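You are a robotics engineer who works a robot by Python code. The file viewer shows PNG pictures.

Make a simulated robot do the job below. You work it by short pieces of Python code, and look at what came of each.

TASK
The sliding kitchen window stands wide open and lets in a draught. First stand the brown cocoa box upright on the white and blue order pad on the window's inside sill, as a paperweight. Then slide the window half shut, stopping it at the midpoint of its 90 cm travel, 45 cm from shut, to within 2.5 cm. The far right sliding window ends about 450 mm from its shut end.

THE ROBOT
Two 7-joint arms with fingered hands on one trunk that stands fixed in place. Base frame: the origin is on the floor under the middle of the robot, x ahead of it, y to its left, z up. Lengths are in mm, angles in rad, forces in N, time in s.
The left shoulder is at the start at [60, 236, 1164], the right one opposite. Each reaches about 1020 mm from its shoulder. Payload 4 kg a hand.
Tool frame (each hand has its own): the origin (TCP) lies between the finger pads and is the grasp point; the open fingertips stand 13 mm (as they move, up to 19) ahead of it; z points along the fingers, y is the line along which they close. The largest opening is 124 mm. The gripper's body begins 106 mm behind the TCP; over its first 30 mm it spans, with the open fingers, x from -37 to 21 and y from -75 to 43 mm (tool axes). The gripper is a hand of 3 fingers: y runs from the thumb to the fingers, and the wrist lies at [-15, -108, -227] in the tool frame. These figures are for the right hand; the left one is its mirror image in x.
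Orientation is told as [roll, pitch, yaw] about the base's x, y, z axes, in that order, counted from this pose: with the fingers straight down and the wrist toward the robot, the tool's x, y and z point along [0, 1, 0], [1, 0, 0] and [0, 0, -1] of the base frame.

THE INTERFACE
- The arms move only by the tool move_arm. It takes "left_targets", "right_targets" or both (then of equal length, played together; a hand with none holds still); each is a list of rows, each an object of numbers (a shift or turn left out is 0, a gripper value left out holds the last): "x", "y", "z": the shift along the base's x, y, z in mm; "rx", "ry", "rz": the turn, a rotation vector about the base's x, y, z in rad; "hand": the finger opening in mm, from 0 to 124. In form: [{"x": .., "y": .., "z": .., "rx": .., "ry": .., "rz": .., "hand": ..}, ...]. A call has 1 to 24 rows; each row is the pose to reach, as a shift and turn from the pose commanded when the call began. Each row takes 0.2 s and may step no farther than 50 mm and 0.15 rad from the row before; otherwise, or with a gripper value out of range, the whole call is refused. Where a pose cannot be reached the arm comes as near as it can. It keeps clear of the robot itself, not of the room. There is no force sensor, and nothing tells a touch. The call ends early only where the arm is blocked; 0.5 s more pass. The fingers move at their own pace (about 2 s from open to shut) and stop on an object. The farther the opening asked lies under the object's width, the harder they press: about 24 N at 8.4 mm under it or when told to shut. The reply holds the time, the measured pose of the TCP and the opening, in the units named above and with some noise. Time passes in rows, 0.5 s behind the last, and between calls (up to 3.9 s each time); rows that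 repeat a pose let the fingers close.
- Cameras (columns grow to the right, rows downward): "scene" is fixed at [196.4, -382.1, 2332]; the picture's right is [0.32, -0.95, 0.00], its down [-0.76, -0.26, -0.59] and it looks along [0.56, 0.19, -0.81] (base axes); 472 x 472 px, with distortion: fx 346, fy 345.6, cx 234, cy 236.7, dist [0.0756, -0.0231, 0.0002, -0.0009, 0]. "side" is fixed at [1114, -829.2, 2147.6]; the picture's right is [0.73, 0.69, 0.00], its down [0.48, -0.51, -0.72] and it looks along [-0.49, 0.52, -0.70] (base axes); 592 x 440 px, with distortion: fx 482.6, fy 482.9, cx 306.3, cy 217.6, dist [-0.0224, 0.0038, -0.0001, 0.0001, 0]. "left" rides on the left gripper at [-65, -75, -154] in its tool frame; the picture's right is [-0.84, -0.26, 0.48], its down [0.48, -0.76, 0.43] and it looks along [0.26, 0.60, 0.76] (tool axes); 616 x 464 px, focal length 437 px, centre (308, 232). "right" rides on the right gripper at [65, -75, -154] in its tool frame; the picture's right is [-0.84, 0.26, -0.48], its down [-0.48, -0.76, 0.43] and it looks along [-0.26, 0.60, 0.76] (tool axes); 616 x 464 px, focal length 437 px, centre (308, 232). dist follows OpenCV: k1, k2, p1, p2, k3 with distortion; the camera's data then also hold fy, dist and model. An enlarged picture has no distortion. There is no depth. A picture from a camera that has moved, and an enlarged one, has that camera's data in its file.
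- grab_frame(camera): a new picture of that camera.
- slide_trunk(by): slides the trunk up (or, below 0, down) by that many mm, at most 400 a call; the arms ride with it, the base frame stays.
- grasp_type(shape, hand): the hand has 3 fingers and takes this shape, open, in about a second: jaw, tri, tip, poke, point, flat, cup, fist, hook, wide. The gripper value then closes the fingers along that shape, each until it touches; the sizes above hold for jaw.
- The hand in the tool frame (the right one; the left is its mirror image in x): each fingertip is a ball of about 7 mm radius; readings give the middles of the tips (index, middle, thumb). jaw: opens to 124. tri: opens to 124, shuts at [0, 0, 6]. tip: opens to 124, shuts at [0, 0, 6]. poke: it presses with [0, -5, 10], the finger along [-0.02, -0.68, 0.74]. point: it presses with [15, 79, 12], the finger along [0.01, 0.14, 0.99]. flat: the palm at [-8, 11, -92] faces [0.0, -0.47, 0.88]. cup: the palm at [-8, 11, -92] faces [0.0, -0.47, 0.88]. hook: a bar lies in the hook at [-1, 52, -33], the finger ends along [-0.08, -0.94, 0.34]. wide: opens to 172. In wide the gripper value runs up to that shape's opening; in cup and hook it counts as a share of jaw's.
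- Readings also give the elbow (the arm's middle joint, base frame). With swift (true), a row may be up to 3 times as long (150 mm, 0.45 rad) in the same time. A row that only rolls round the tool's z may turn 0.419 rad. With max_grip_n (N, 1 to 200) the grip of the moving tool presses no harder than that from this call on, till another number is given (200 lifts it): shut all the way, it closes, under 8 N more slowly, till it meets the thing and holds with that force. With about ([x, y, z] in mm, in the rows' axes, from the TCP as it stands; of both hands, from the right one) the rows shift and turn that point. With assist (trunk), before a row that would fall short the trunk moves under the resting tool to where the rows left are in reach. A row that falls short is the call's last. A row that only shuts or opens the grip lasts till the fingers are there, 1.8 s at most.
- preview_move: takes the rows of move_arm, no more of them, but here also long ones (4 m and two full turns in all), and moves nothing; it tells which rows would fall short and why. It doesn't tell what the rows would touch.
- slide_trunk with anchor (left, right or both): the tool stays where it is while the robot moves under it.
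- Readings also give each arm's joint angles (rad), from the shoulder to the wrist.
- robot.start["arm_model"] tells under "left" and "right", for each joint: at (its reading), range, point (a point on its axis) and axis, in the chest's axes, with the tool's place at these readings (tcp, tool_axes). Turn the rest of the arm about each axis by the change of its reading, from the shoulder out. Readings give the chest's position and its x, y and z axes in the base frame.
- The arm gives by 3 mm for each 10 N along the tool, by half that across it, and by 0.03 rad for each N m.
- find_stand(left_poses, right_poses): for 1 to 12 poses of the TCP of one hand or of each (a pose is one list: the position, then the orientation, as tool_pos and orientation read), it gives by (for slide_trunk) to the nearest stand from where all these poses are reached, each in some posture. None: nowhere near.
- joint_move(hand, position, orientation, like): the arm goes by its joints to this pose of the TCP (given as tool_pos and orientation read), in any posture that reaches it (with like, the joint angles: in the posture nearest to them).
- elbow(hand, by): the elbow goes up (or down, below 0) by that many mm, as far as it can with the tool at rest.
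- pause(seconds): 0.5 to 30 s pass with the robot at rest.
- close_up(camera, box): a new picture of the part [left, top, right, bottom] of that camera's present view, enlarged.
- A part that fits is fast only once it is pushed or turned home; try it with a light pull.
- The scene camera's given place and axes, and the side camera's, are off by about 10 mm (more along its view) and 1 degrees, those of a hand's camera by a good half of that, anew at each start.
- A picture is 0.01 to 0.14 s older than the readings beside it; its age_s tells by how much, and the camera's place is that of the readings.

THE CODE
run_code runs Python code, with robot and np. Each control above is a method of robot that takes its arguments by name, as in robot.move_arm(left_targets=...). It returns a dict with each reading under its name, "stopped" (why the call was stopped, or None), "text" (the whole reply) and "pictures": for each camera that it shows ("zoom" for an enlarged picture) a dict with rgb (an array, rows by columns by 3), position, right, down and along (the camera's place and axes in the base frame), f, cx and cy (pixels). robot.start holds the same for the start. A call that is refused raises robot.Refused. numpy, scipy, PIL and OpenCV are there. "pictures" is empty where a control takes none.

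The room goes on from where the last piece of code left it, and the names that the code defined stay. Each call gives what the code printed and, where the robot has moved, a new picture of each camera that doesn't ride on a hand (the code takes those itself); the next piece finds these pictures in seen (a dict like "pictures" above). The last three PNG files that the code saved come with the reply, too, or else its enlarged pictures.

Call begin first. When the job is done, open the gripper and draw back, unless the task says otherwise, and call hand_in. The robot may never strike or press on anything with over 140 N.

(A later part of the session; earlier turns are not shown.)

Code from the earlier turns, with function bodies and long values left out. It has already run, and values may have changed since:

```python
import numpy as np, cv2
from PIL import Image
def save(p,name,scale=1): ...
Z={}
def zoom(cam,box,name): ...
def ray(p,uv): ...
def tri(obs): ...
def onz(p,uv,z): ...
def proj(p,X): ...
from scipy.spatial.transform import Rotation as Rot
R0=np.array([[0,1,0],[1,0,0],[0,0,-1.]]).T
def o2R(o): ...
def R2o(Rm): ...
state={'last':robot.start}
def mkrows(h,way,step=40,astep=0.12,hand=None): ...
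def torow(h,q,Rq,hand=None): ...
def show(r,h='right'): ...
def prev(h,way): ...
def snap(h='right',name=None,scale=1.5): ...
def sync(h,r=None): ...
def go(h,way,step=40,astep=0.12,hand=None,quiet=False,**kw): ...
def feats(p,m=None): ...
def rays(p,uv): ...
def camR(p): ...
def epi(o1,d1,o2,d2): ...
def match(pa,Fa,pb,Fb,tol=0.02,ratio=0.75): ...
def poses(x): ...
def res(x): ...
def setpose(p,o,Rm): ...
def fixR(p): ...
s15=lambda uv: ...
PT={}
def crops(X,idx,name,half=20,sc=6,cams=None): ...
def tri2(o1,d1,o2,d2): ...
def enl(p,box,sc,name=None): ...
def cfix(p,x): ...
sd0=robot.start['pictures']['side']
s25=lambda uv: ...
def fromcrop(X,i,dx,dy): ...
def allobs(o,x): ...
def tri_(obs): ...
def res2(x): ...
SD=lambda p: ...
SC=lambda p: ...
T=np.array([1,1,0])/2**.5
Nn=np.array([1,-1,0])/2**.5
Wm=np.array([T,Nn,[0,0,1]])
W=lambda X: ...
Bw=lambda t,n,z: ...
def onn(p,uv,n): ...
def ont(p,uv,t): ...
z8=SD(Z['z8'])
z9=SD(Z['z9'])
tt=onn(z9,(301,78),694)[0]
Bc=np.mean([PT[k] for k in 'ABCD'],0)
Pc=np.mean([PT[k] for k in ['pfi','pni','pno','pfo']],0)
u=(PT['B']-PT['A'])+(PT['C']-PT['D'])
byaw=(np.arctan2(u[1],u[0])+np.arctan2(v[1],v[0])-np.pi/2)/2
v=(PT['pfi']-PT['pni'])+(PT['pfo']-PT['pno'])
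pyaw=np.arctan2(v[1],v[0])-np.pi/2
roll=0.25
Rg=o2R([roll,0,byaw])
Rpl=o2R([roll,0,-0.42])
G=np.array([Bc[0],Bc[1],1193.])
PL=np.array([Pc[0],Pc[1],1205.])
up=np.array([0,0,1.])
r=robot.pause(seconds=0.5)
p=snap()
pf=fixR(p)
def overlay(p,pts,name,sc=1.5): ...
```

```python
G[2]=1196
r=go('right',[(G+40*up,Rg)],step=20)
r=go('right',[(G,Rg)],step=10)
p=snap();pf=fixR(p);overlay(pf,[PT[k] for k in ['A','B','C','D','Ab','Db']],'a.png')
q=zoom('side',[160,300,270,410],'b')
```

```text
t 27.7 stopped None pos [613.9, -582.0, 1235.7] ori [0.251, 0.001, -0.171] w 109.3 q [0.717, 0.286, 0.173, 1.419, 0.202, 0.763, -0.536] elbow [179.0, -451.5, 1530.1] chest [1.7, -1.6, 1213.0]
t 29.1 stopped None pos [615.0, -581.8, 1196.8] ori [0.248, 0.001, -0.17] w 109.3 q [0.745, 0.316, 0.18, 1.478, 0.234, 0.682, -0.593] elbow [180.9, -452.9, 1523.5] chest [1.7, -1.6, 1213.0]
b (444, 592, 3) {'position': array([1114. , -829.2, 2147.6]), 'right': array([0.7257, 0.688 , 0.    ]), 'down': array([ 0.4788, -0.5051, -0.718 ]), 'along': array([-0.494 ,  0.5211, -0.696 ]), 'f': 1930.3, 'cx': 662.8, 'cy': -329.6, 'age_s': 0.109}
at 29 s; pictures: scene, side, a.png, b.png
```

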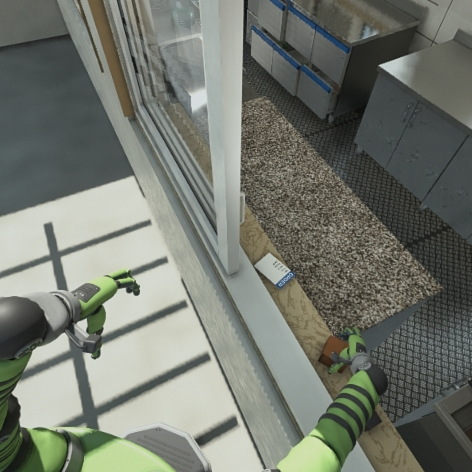

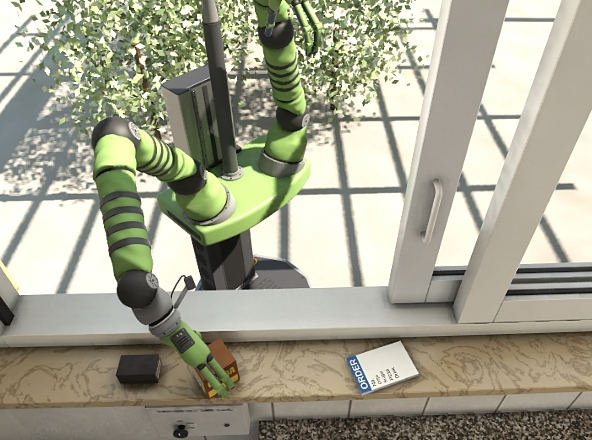

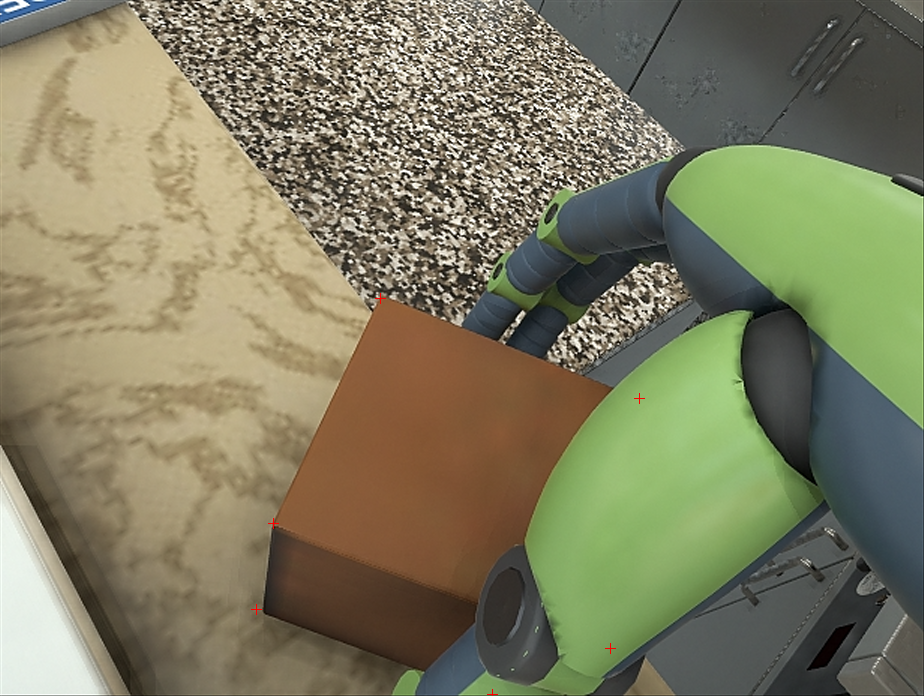

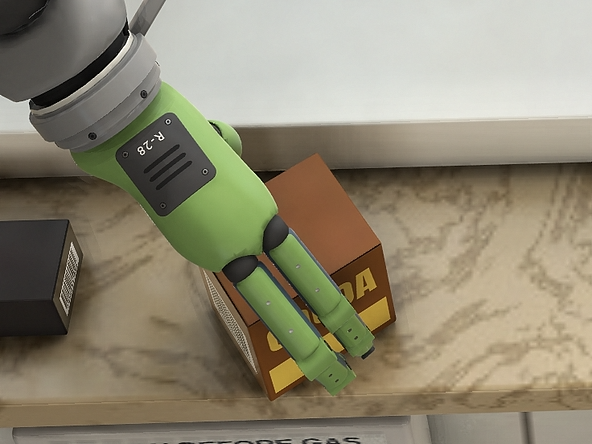

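```python
def grip(h,w,n=1,**kw):
    r=robot.move_arm(**{h+'_targets':[dict(hand=float(w))]*n},**kw);state['last']=r;show(r,h);print(r[h+'_fingertips']);return r
r=grip('right',80)
r=grip('right',0,3,max_grip_n=16)
r=robot.pause(seconds=0.5);show(r);print(r['text']);grasp_r=r
p=snap();pg=fixR(p);overlay(pg,[PT[k] for k in ['A','B','C','D','Ab','Db']],'a.png')
q=zoom('side',[160,300,270,410],'b')
```

```text
t 30.8 stopped None pos [615.3, -583.3, 1198.1] ori [0.248, -0.006, -0.172] w 85.6 q [0.747, 0.312, 0.182, 1.482, 0.237, 0.679, -0.599] elbow [178.8, -458.6, 1524.2] chest [1.4, -1.4, 1213.1]
[[7.4, 45.3, 5.3], [-8.6, 46.8, 5.6], [-1.4, -48.9, 5.0]]
t 31.5 stopped None pos [615.1, -583.4, 1198.1] ori [0.248, -0.004, -0.172] w 85.8 q [0.747, 0.312, 0.182, 1.48, 0.237, 0.681, -0.599] elbow [181.4, -459.6, 1523.0] chest [1.4, -1.4, 1213.0]
[[7.4, 45.3, 5.3], [-8.6, 46.8, 5.6], [-0.3, -49.6, 5.7]]
t 32.0 stopped None pos [615.1, -583.4, 1198.2] ori [0.248, -0.004, -0.172] w 85.7 q [0.747, 0.312, 0.182, 1.48, 0.237, 0.681, -0.599] elbow [181.4, -459.6, 1523.0] chest [1.3, -1.4, 1213.1]
time: 32.0
left_tool_pos: [356.3, -67.8, 1677.6]
left_orientation: [0.002, 0.002, 0.0]
left_gripper_width: 123.4
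left_shape: jaw
left_fingertips: [[-7.4, 68.9, 5.5], [9.2, 68.8, 5.3], [-0.3, -69.3, 1.9]]
left_joint angles: [-1.403, 0.644, -0.822, 0.367, -0.227, 1.993, 0.52]
left_elbow: [130.7, 101.7, 1584.3]
right_tool_pos: [615.1, -583.4, 1198.2]
right_orientation: [0.248, -0.004, -0.172]
right_gripper_width: 85.7
right_shape: jaw
right_fingertips: [[7.9, 46.7, 4.8], [-8.6, 46.8, 5.6], [-0.3, -49.6, 5.7]]
right_joint angles: [0.747, 0.312, 0.182, 1.48, 0.237, 0.681, -0.599]
right_elbow: [181.4, -459.6, 1523.0]
trunk travel left (down, up): [-577.0, 13.0]
chest position: [1.3, -1.4, 1213.1]
chest axes: [[1.0, 0.0, -0.0009], [0.0, 1.0, 0.0015], [0.0009, -0.0015, 1.0]]
b (444, 592, 3) {'position': array([1114. , -829.2, 2147.6]), 'right': array([0.7257, 0.688 , 0.    ]), 'down': array([ 0.4788, -0.5051, -0.718 ]), 'along': array([-0.494 ,  0.5211, -0.696 ]), 'f': 1930.3, 'cx': 662.8, 'cy': -329.6, 'age_s': 0.066}
at 32 s; pictures: scene, side, a.png, b.png
```

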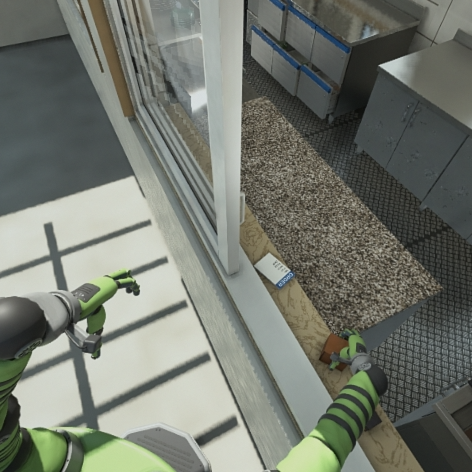

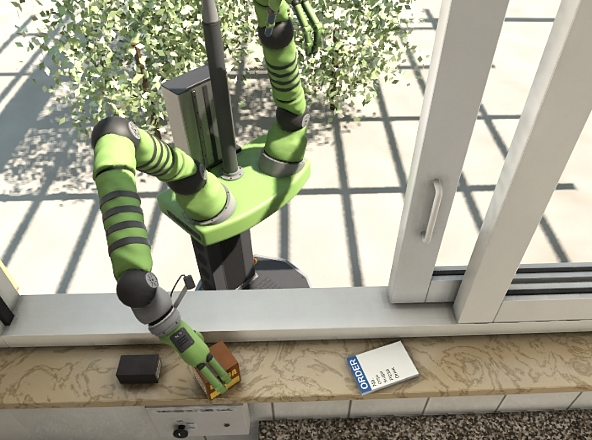

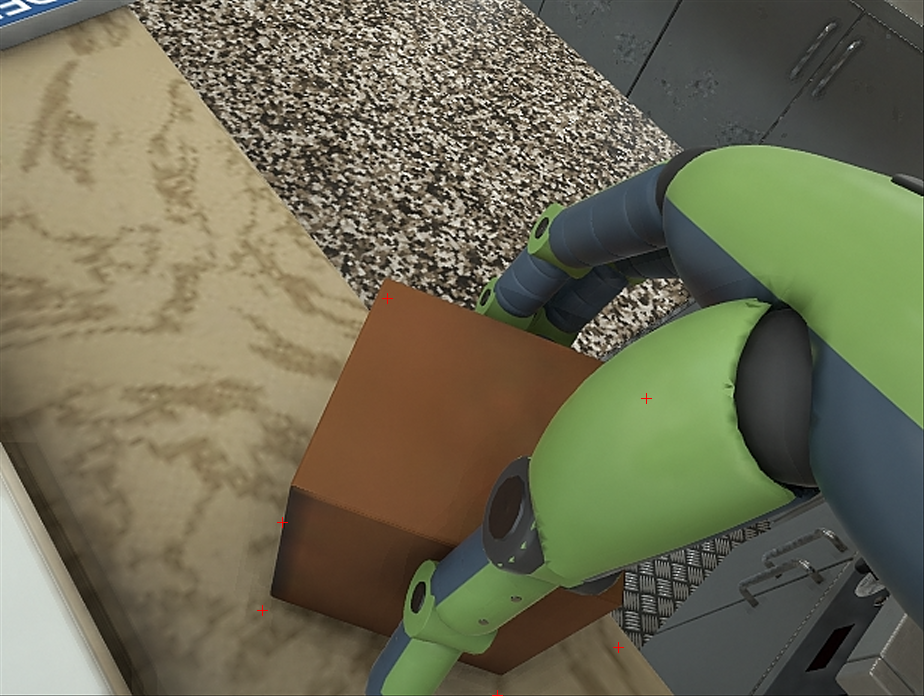

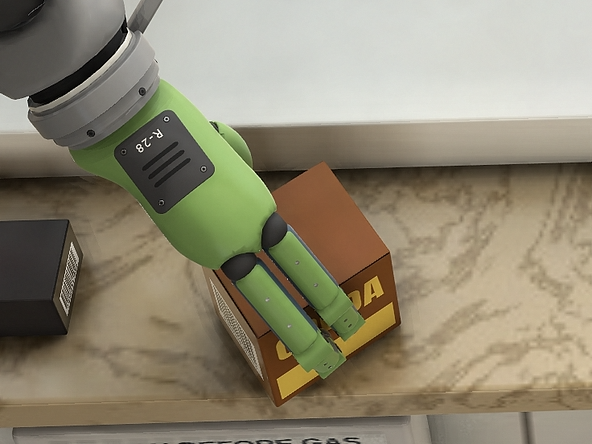

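```python
from scipy.optimize import least_squares
bx,by_,bz=68.4,78.4,84.
BM={'A':(-bx/2,by_/2,0),'B':(bx/2,by_/2,0),'C':(bx/2,-by_/2,0),'D':(-bx/2,-by_/2,0)}
BM.update({k+'b':(v[0],v[1],-bz) for k,v in list(BM.items())})
def fitbox(ob,x0):
    def f(x):
        Rm=Rot.from_euler('xyz',x[3:6]).as_matrix();out=[]
        for p,k,uv in ob:
            m=np.array(BM[k],float)
            if k.endswith('b'): m[2]=-x[6]
            o,d=ray(p,uv);out.append(np.cross(x[:3]+Rm@m-o,d))
        return np.concatenate(out+[[(x[6]-bz)/3]])
    s=least_squares(f,np.r_[x0,bz]);print('top centre',s.x[:3].round(1),'rpy',s.x[3:6].round(3),'h',s.x[6].round(1),'rms',np.sqrt(np.mean(s.fun**2)).round(2));return s.x
zb=SD(Z['b'])
xb=fitbox([(pg,'A',s15((291,486))),(pg,'B',s15((387,277))),(pg,'Ab',s15((271,595))),(pg,'Db',s15((501,675))),(zb,'A',(325,162)),(zb,'B',(390,251)),(zb,'Bb',(401,323)),(zb,'Cb',(276,407))],np.r_[Bc,0,0,byaw])
for w in (90,96,104,110): r=robot.move_arm(right_targets=[dict(hand=w)])
show(r)
p=snap();pf=fixR(p);overlay(pf,[PT[k] for k in ['A','B','C','D','Ab','Db']],'a.png')
q=zoom('side',[160,300,270,410],'b')
```

```text
top centre [ 621.6 -581.9 1221. ] rpy [-0.008  0.037 -0.169] h 83.7 rms 0.49
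t 37.0 stopped None pos [614.0, -582.9, 1196.6] ori [0.247, 0.001, -0.172] w 110.1 q [0.745, 0.314, 0.18, 1.48, 0.234, 0.681, -0.593] elbow [181.4, -459.6, 1523.0] chest [1.7, -1.6, 1213.0]
b (444, 592, 3) {'position': array([1114. , -829.2, 2147.6]), 'right': array([0.7257, 0.688 , 0.    ]), 'down': array([ 0.4788, -0.5051, -0.718 ]), 'along': array([-0.494 ,  0.5211, -0.696 ]), 'f': 1930.3, 'cx': 662.8, 'cy': -329.6, 'age_s': 0.061}
at 37 s; pictures: scene, side, a.png, b.png
```

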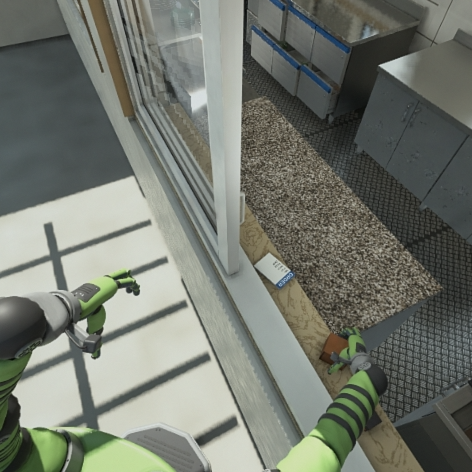

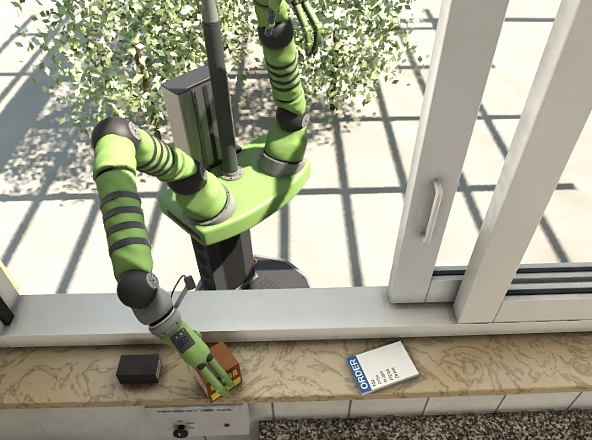

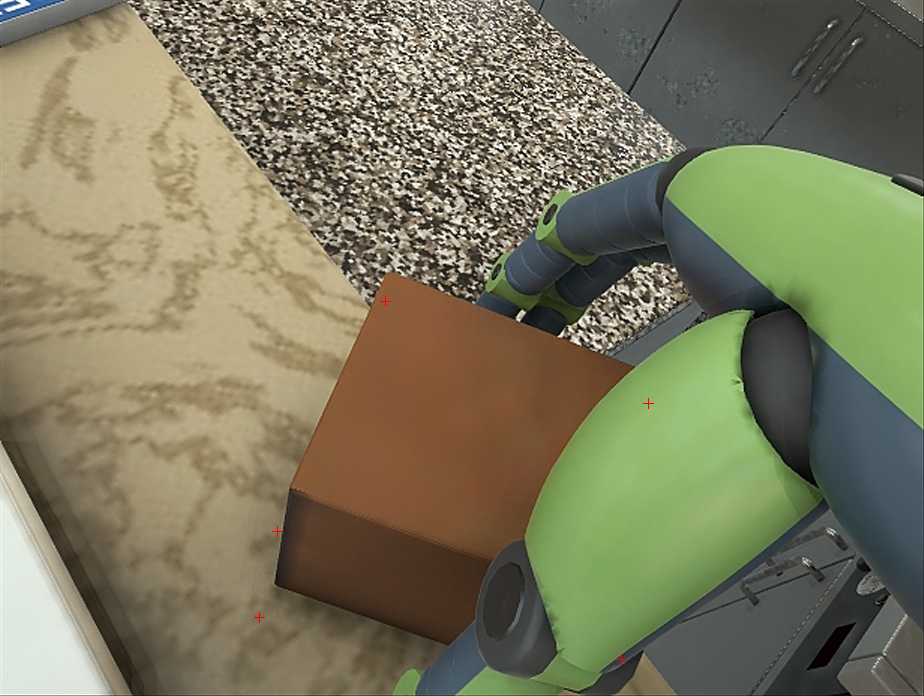

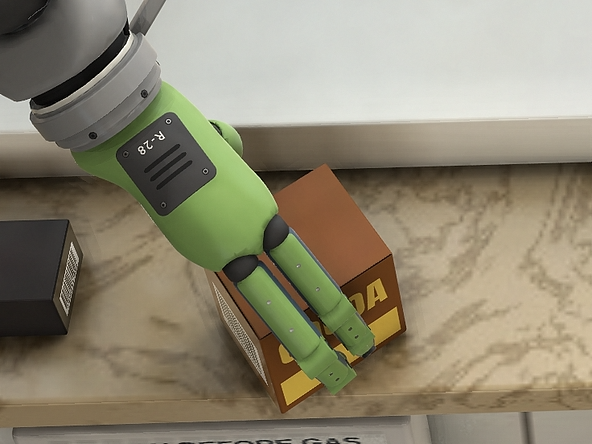

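```python
zb=SD(Z['b'])
xb=fitbox([(pf,'A',s15((289,489))),(pf,'B',s15((387,272))),(pf,'Ab',s15((275,583))),(zb,'A',(327,164)),(zb,'B',(393,254)),(zb,'Bb',(406,330)),(zb,'Cb',(281,413))],np.r_[Bc,0,0,byaw])
r=go('right',[(G+[3,0,20],Rg),(G+[3,0,150],Rg)],step=20)
Rv=o2R([-0.7,0,0.785])
prev('right',[([600,-520,1400],Rv)])
```

```text
top centre [ 623.6 -581.9 1220.9] rpy [-0.01  -0.006 -0.172] h 83.3 rms 0.41
t 39.4 stopped None pos [617.1, -582.1, 1346.8] ori [0.247, 0.001, -0.172] w 110.4 q [0.627, 0.267, 0.148, 1.164, 0.12, 1.018, -0.394] elbow [179.2, -435.1, 1540.5] chest [1.7, -1.5, 1213.0]
every row is in reach
right fingertips at the last pose, as now bent (base frame): [[643.0, -475.0, 1392.0], [652.0, -484.0, 1403.0], [558.0, -567.0, 1398.0]]
at 39 s; pictures: scene, side
```

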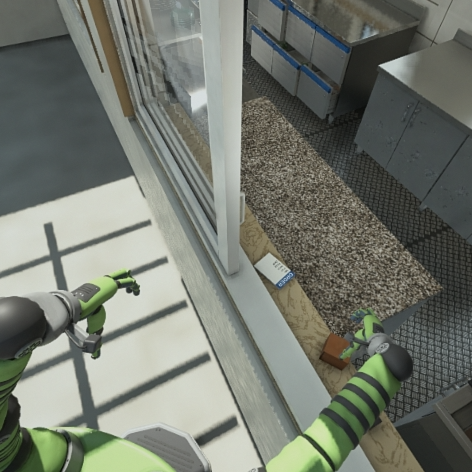

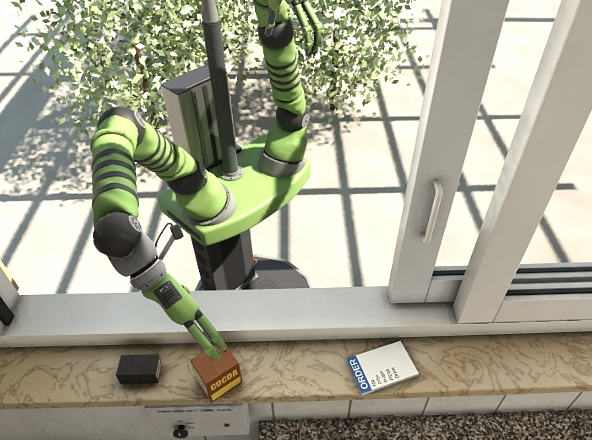

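```python
r=go('right',[([610,-560,1400],Rg),([600,-520,1420],Rv)])
def profile(h,name=None,r=None):
    r=robot.pause(seconds=0.5)
    P0=np.array(r[h+'_tool_pos']);Rt=o2R(r[h+'_orientation'])
    c=proj(SD(sd0),P0+Rt@[0,0,-50])
    z=robot.close_up(camera='side',box=[int(c[0]-75),int(c[1]-75),int(c[0]+75),int(c[1]+75)])['pictures']['zoom'];z=SD(z)
    ys,zs=np.meshgrid(np.arange(-110,110,0.4),np.arange(-150,40,0.4))
    X=P0+ys[...,None]*Rt[:,1]+zs[...,None]*Rt[:,2]-z['position']
    u=z['cx']+z['f']*(X@z['right'])/(X@z['along']);v=z['cy']+z['f']*(X@z['down'])/(X@z['along'])
    im=cv2.remap(np.asarray(z['rgb']),u.astype(np.float32),v.astype(np.float32),cv2.INTER_CUBIC)
    for y in range(-100,101,20): cv2.line(im,(int((y+110)/.4),0),(int((y+110)/.4),im.shape[0]),(255,0,0) if y==0 else (255,180,180),1)
    for zz in range(-140,40,20): cv2.line(im,(0,int((zz+150)/.4)),(im.shape[1],int((zz+150)/.4)),(255,0,0) if zz==0 else (255,180,180),1)
    for tp in r[h+'_fingertips']: cv2.circle(im,(int((tp[1]+110)/.4),int((tp[2]+150)/.4)),17,(0,0,255),1)
    print(r[h+'_gripper_width'],r[h+'_fingertips'])
    return im
ims=[]
for w in (68,42):
    robot.move_arm(right_targets=[dict(hand=w)]*2);ims.append(profile('right'))
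robot.grasp_type(shape='tip',hand='right')
robot.move_arm(right_targets=[dict(hand=68)]*2);ims.append(profile('right'))
robot.grasp_type(shape='hook',hand='right');ims.append(profile('right'))
robot.grasp_type(shape='jaw',hand='right')
Image.fromarray(np.vstack([np.hstack(ims[:2]),np.hstack(ims[2:])])).save('a.png')
```

```text
t 42.7 stopped None pos [602.5, -519.8, 1420.8] ori [-0.699, -0.002, 0.787] w 110.4 q [0.548, -0.059, 0.232, 1.576, 0.175, 0.698, -1.59] elbow [75.9, -373.7, 1588.9] chest [1.4, -1.2, 1213.0]
67.4 [[7.9, 41.2, 5.8], [-8.6, 40.7, 5.0], [-0.1, -41.4, 6.4]]
42.3 [[7.7, 27.8, 4.9], [-8.5, 27.8, 5.3], [-0.2, -29.3, 7.2]]
68.3 [[0.7, 41.0, 4.3], [-7.3, -7.3, -58.4], [0.4, -41.7, 5.7]]
39.9 [[7.9, 39.3, -17.2], [-10.6, 41.6, -8.8], [58.2, 70.8, -47.6]]
at 53 s; pictures: scene, side, a.png
```

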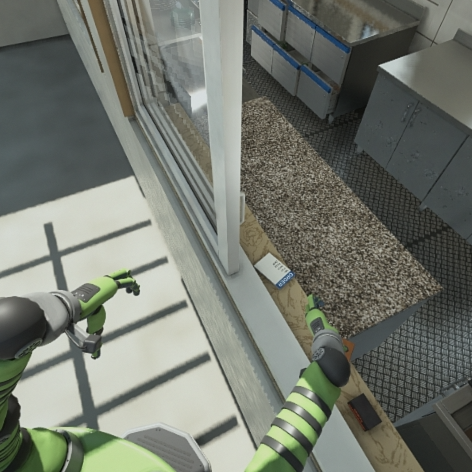

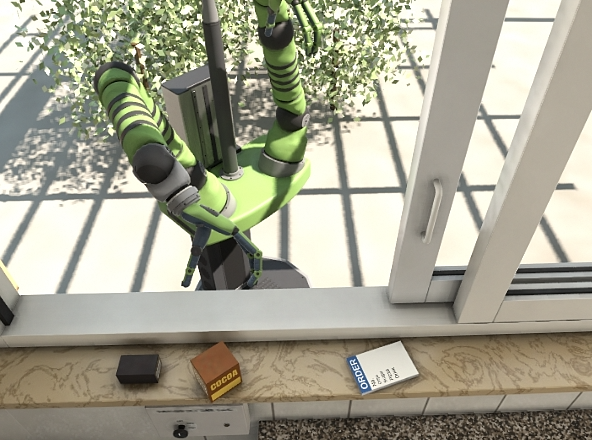

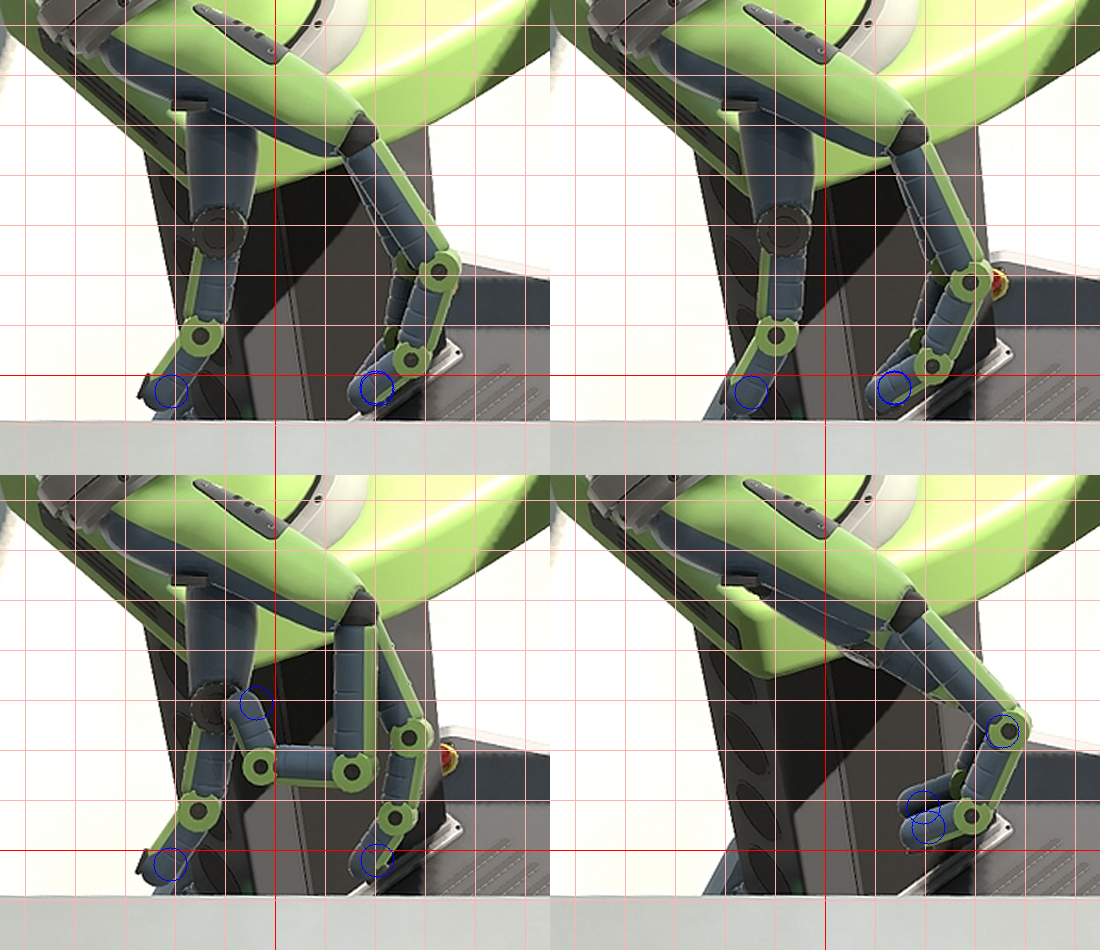

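```python
def RR(yaw,roll,pitch): return Rot.from_euler('z',yaw).as_matrix()@Rot.from_euler('x',roll).as_matrix()@Rot.from_euler('y',pitch).as_matrix()@R0
Bc=xb[:3].copy();byaw=xb[5]
Rg=RR(byaw,0.28,-0.26);hd=np.array([np.cos(byaw),np.sin(byaw),0])
G=np.r_[Bc[:2],1192]-5*hd
r=go('right',[([610,-560,1400],Rg),(G+130*up,Rg)],hand=110)
r=go('right',[(G+60*up,Rg)],step=25)
r=go('right',[(G,Rg)],step=10)
def boxpts(x): return [x[:3]+Rot.from_euler('xyz',x[3:6]).as_matrix()@np.array(v) for v in BM.values()]
p=snap();pf=fixR(p);overlay(pf,boxpts(xb),'a.png')
q=zoom('side',[160,300,270,410],'b')
```

```text
t 57.8 stopped None pos [619.0, -580.4, 1323.3] ori [0.288, -0.25, -0.243] w 110.0 q [0.775, 0.134, 0.211, 1.504, 0.476, 0.63, -0.709] elbow [129.3, -423.6, 1559.0] chest [1.5, -1.4, 1212.8]
t 58.9 stopped None pos [620.2, -580.3, 1252.2] ori [0.288, -0.25, -0.243] w 110.0 q [0.838, 0.18, 0.239, 1.628, 0.641, 0.508, -0.927] elbow [140.2, -438.1, 1552.3] chest [1.6, -1.5, 1212.8]
t 60.6 stopped None pos [617.7, -581.3, 1193.9] ori [0.288, -0.25, -0.243] w 110.0 q [0.915, 0.243, 0.297, 1.702, 0.801, 0.417, -1.143] elbow [150.3, -458.3, 1535.9] chest [1.6, -1.6, 1212.8]
b (444, 592, 3) {'position': array([1114. , -829.2, 2147.6]), 'right': array([0.7257, 0.688 , 0.    ]), 'down': array([ 0.4788, -0.5051, -0.718 ]), 'along': array([-0.494 ,  0.5211, -0.696 ]), 'f': 1930.3, 'cx': 662.8, 'cy': -329.6, 'age_s': 0.096}
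at 61 s; pictures: scene, side, a.png, b.png
```

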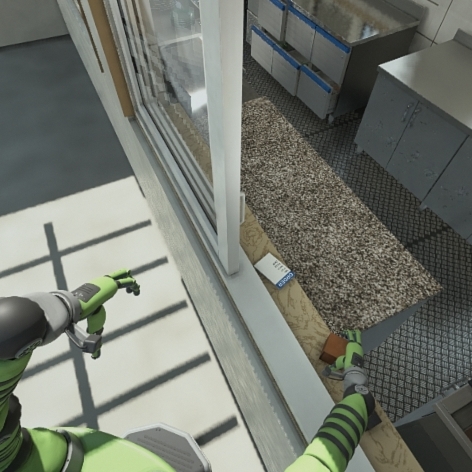

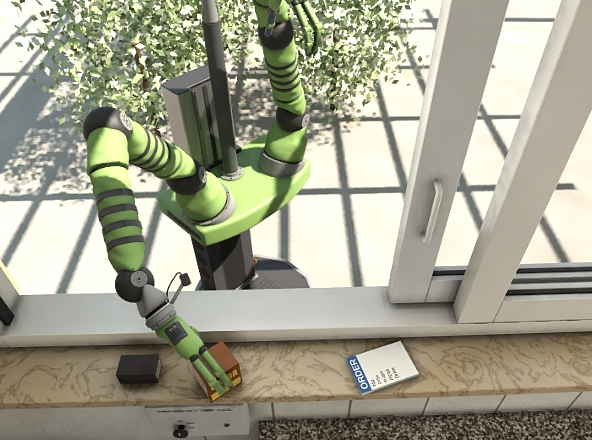

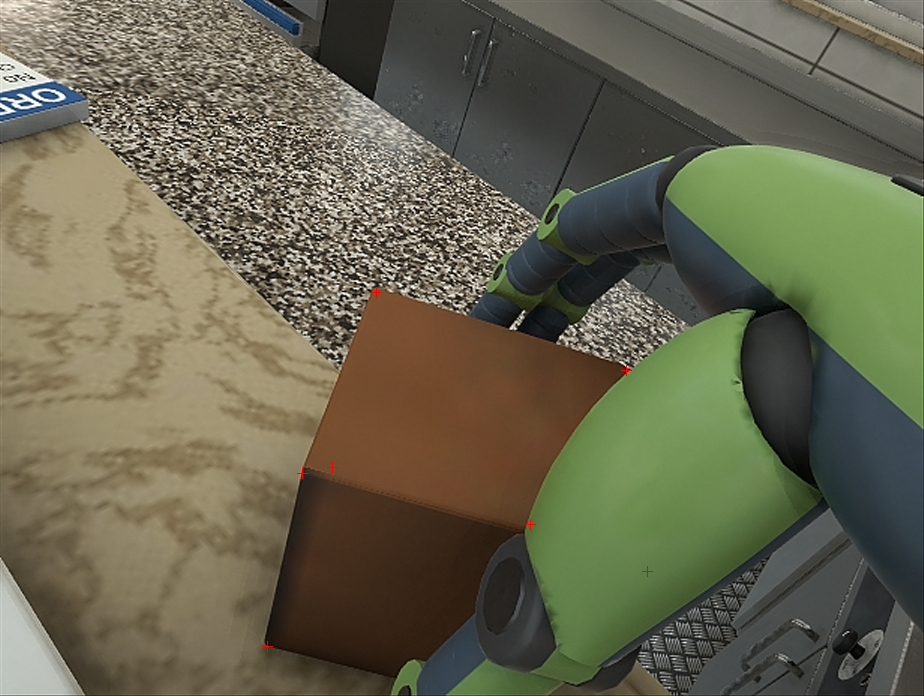

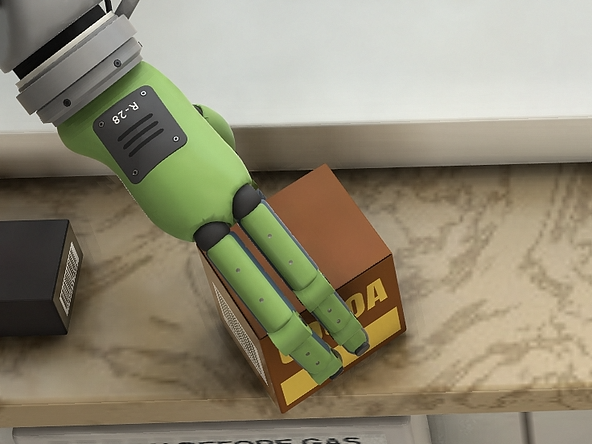

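```python
r=grip('right',88)
r=grip('right',0,3,max_grip_n=16)
r=robot.pause(seconds=0.5);show(r);grasp_r=r
p=snap();pg=fixR(p);overlay(pg,boxpts(xb),'a.png')
q=zoom('side',[160,300,270,410],'b')
```

```text
t 62.2 stopped None pos [617.6, -581.1, 1193.8] ori [0.288, -0.25, -0.243] w 86.7 q [0.915, 0.243, 0.297, 1.702, 0.801, 0.417, -1.143] elbow [150.3, -458.3, 1535.9] chest [1.5, -1.5, 1212.8]
[[7.5, 50.7, 5.5], [-9.5, 50.6, 5.3], [-0.4, -51.8, 3.8]]
t 63.6 stopped None pos [618.0, -581.2, 1194.0] ori [0.288, -0.251, -0.243] w 84.5 q [0.916, 0.243, 0.298, 1.702, 0.805, 0.417, -1.147] elbow [148.3, -458.8, 1535.2] chest [1.7, -1.6, 1212.8]
[[7.8, 45.7, 5.1], [-9.2, 47.8, 5.0], [-0.4, -44.0, 6.7]]
t 64.1 stopped None pos [618.0, -581.1, 1194.0] ori [0.288, -0.251, -0.243] w 84.4 q [0.918, 0.243, 0.3, 1.702, 0.806, 0.415, -1.148] elbow [148.3, -458.8, 1535.2] chest [1.7, -1.5, 1212.8]
b (444, 592, 3) {'position': array([1114. , -829.2, 2147.6]), 'right': array([0.7257, 0.688 , 0.    ]), 'down': array([ 0.4788, -0.5051, -0.718 ]), 'along': array([-0.494 ,  0.5211, -0.696 ]), 'f': 1930.3, 'cx': 662.8, 'cy': -329.6, 'age_s': 0.069}
at 64 s; pictures: scene, side, a.png, b.png
```

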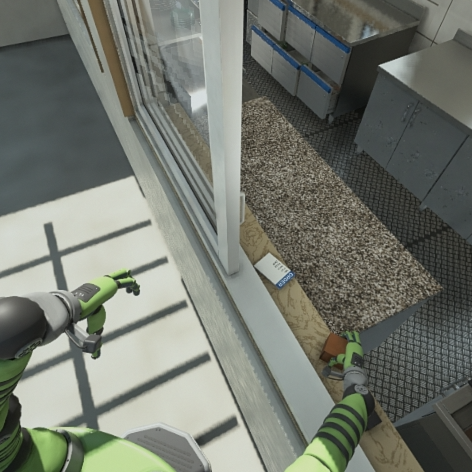

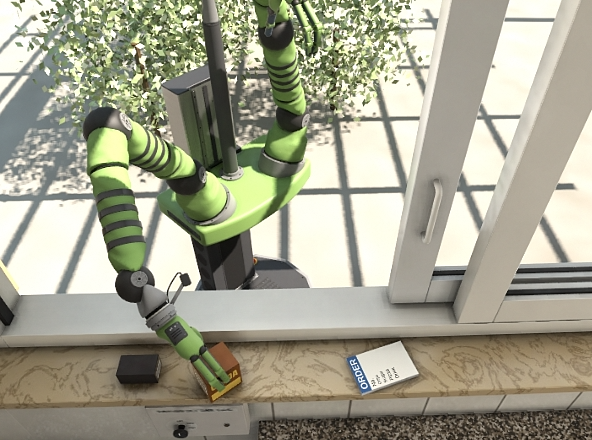

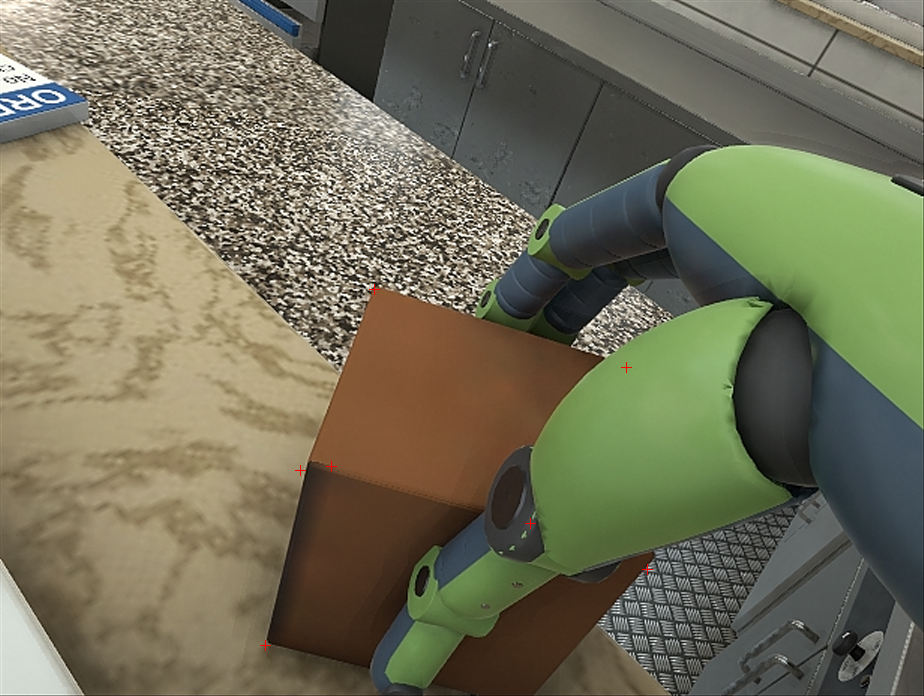

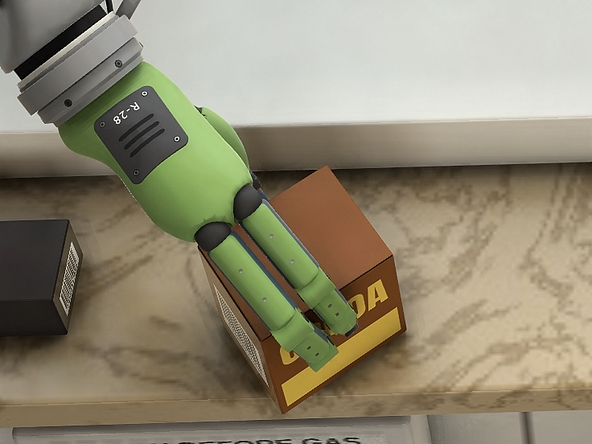

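```python
r=go('right',[(G+15*up,Rg)],step=5)
r=robot.pause(seconds=1.0);show(r);print(r['right_fingertips']);lift_r=r
p=snap();pl=fixR(p);overlay(pl,[x+15*up for x in boxpts(xb)],'a.png')
q=zoom('side',[160,300,270,410],'b')
```

```text
t 65.2 stopped None pos [620.0, -581.9, 1207.5] ori [0.286, -0.25, -0.244] w 83.8 q [0.892, 0.227, 0.278, 1.684, 0.759, 0.438, -1.086] elbow [149.4, -451.8, 1541.2] chest [1.6, -1.6, 1212.8]
t 66.2 stopped None pos [620.1, -581.9, 1207.8] ori [0.286, -0.252, -0.244] w 83.8 q [0.89, 0.227, 0.278, 1.684, 0.759, 0.438, -1.086] elbow [149.4, -451.8, 1541.2] chest [1.7, -1.6, 1212.8]
[[8.9, 45.0, 4.3], [-9.4, 46.4, 4.6], [-0.6, -46.0, 6.9]]
b (444, 592, 3) {'position': array([1114. , -829.2, 2147.6]), 'right': array([0.7257, 0.688 , 0.    ]), 'down': array([ 0.4788, -0.5051, -0.718 ]), 'along': array([-0.494 ,  0.5211, -0.696 ]), 'f': 1930.3, 'cx': 662.8, 'cy': -329.6, 'age_s': 0.09}
at 66 s; pictures: scene, side, a.png, b.png
```

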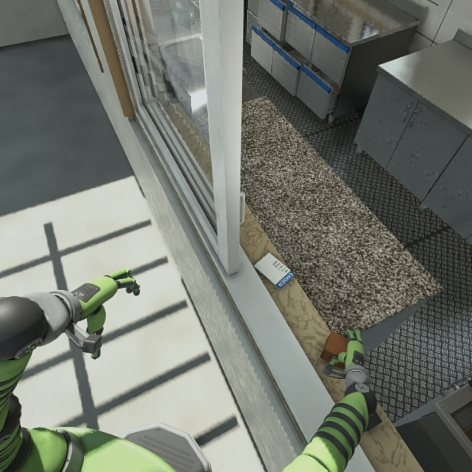

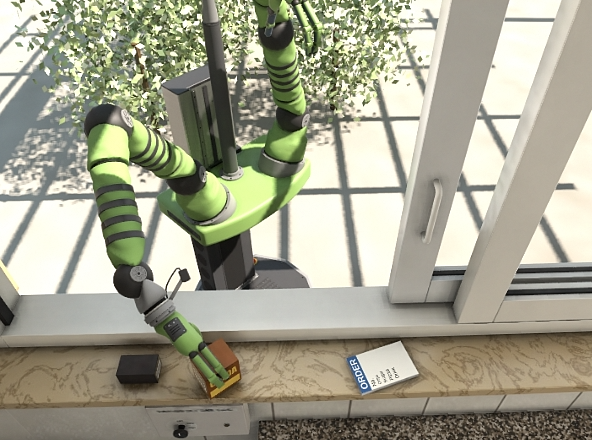

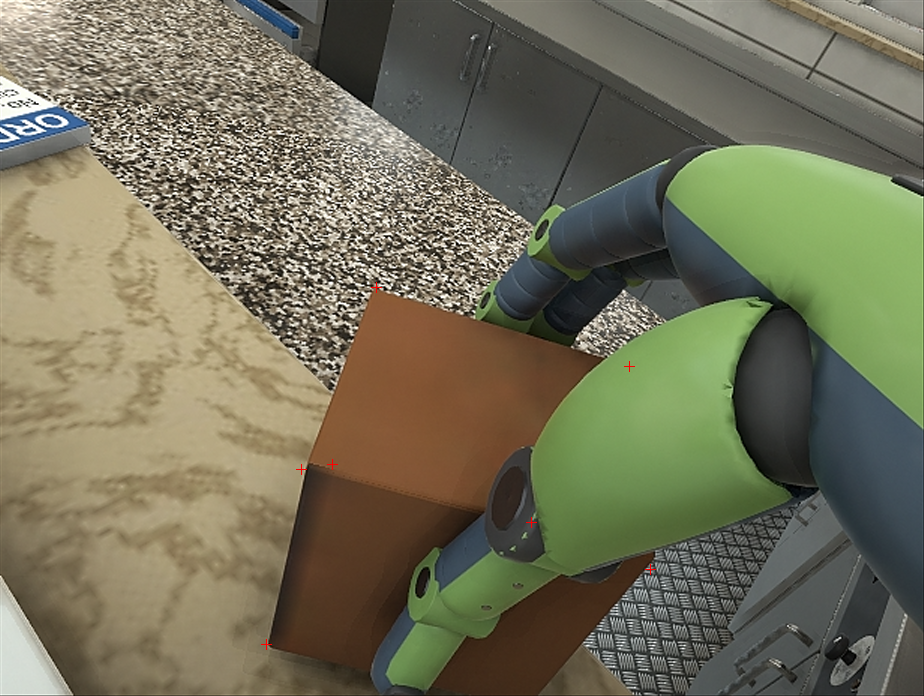

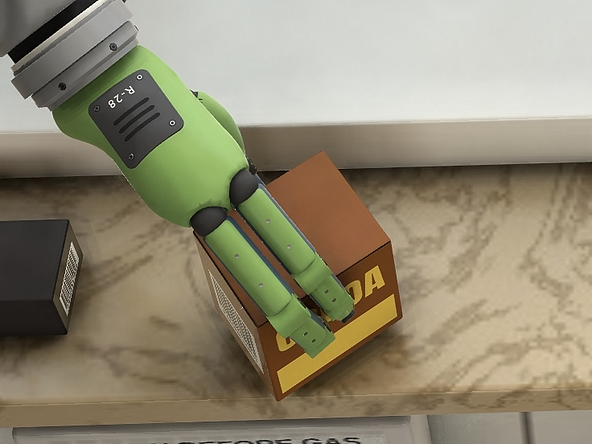

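```python
zb=SD(Z['b'])
xl=fitbox([(pl,'A',s15((308,464))),(pl,'B',s15((376,288))),(pl,'Ab',s15((270,648))),(zb,'A',(324,151)),(zb,'B',(391,241)),(zb,'Bb',(402,317)),(zb,'Cb',(277,402))],np.r_[Bc,0,0,byaw])
P0=np.array(lift_r['right_tool_pos']);Rt=o2R(lift_r['right_orientation'])
Rb=Rot.from_euler('xyz',xl[3:6]).as_matrix()
bot_tool=Rt.T@(xl[:3]+Rb@[0,0,-83.7]-P0);Rb_tool=Rt.T@Rb;print(bot_tool)
Rpl=Rot.from_euler('z',-0.37-byaw).as_matrix()@Rg
PL=Pc-Rpl@bot_tool;print(PL,W(PL),Rot.from_matrix(Rpl@Rb_tool).as_euler('xyz'))
mid=PL+35*up-130*T
prev('right',[(G+47*up,Rg),(mid,Rpl),(PL+35*up,Rpl),(PL,Rpl),(PL+80*up,Rpl)])
r=go('right',[(G+47*up,Rg)],step=12)
r=go('right',[(mid,Rpl)],step=20)
p=snap();overlay(fixR(p),[PT[k] for k in ['pfi','pni','pno','pfo','sash_in','sash_out']],'a.png')
```

```text
top centre [ 625.  -582.7 1236.1] rpy [-0.017  0.019 -0.157] h 83.8 rms 0.24
[-16.5275859  -10.43356953  51.92935761]
[ 868.71467402 -305.78074055 1202.87491625] [ 398.1  830.5 1202.9] [-0.01384214  0.02072215 -0.3555055 ]
every row is in reach
right fingertips at the last pose, as now bent (base frame): [[914.0, -317.0, 1293.0], [909.0, -333.0, 1288.0], [832.0, -288.0, 1266.0]]
t 67.4 stopped None pos [619.6, -581.8, 1238.3] ori [0.289, -0.25, -0.245] w 77.4 q [0.848, 0.194, 0.243, 1.644, 0.675, 0.487, -0.972] elbow [145.2, -442.0, 1546.4] chest [1.6, -1.5, 1212.8]
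t 70.6 stopped None pos [777.5, -397.9, 1237.4] ori [0.287, -0.247, -0.442] w 77.8 q [-0.25, 0.435, -0.552, 1.567, 0.042, 0.18, 0.155] elbow [256.6, -326.6, 1549.3] chest [2.2, -1.0, 1212.8]
at 71 s; pictures: scene, side, a.png
```

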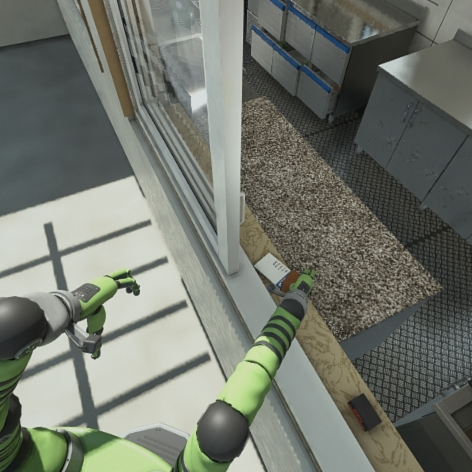

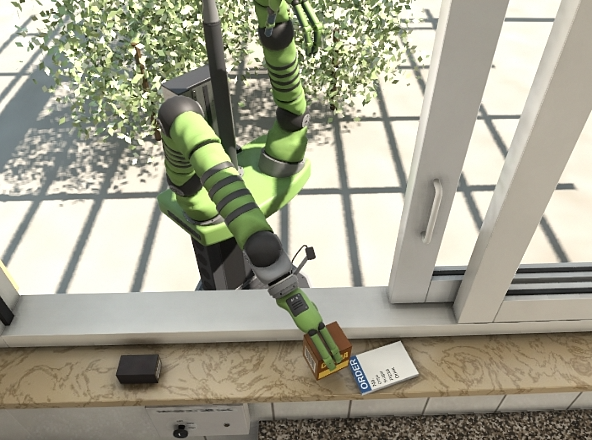

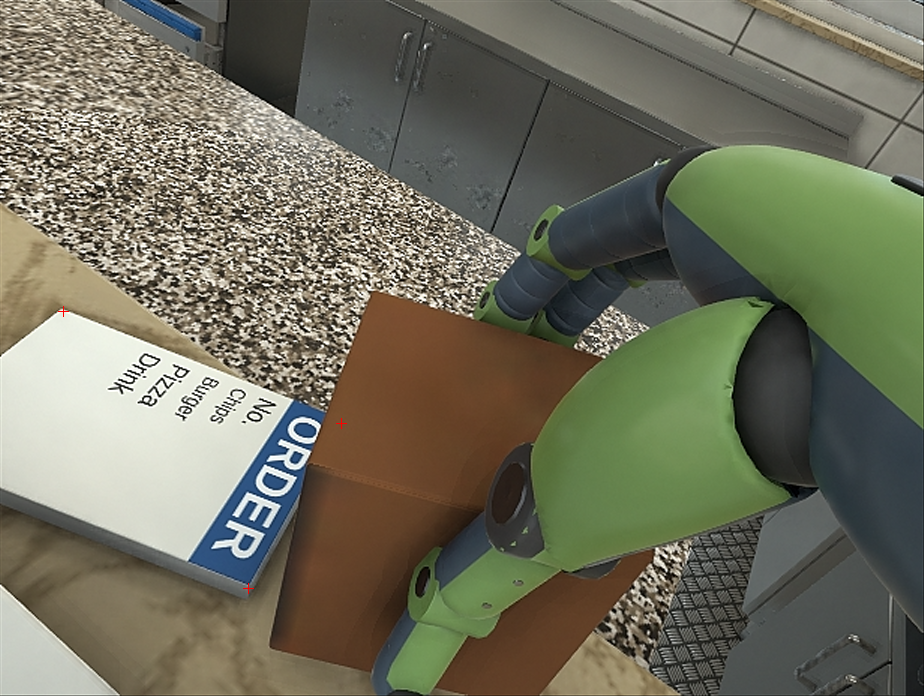

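```python
Rfix=Rot.from_euler('xyz',[0,0,-0.3555]).as_matrix()@(Rpl@Rb_tool).T
Rpl=Rfix@Rpl;PL=Pc-Rpl@bot_tool;print(PL)
r=go('right',[(PL+30*up-40*T,Rpl),(PL+18*up,Rpl)],step=15)
r=robot.pause(seconds=0.5);show(r);hov_r=r
p=snap();ph=fixR(p);overlay(ph,[PT[k] for k in ['pfi','pni','pno','pfo','sash_in','sash_out']],'a.png')
q=zoom('side',[320,300,440,410],'b');q=zoom('side',[290,190,470,330],'c')
```

```text
[ 867.37321009 -306.09928009 1202.80871106]
t 73.0 stopped None pos [867.2, -305.8, 1220.5] ori [0.308, -0.271, -0.447] w 83.5 q [-0.37, 0.705, -0.639, 1.323, 0.093, 0.206, 0.321] elbow [330.0, -256.3, 1507.5] chest [2.2, -1.2, 1213.9]
t 73.5 stopped None pos [867.3, -305.4, 1220.1] ori [0.309, -0.272, -0.445] w 83.5 q [-0.37, 0.705, -0.641, 1.323, 0.093, 0.206, 0.321] elbow [330.0, -256.3, 1507.5] chest [2.2, -1.2, 1213.9]
b (444, 592, 3) {'position': array([1114. , -829.2, 2147.6]), 'right': array([0.7257, 0.688 , 0.    ]), 'down': array([ 0.4788, -0.5051, -0.718 ]), 'along': array([-0.494 ,  0.5211, -0.696 ]), 'f': 1931.7, 'cx': -0.5, 'cy': -329.9, 'age_s': 0.077}
c (444, 592, 3) {'position': array([1114. , -829.2, 2147.6]), 'right': array([0.7257, 0.688 , 0.    ]), 'down': array([ 0.4788, -0.5051, -0.718 ]), 'along': array([-0.494 ,  0.5211, -0.696 ]), 'f': 1525.4, 'cx': 62.0, 'cy': 87.4, 'age_s': 0.077}
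at 73 s; pictures: scene, side, a.png, b.png, c.png
```

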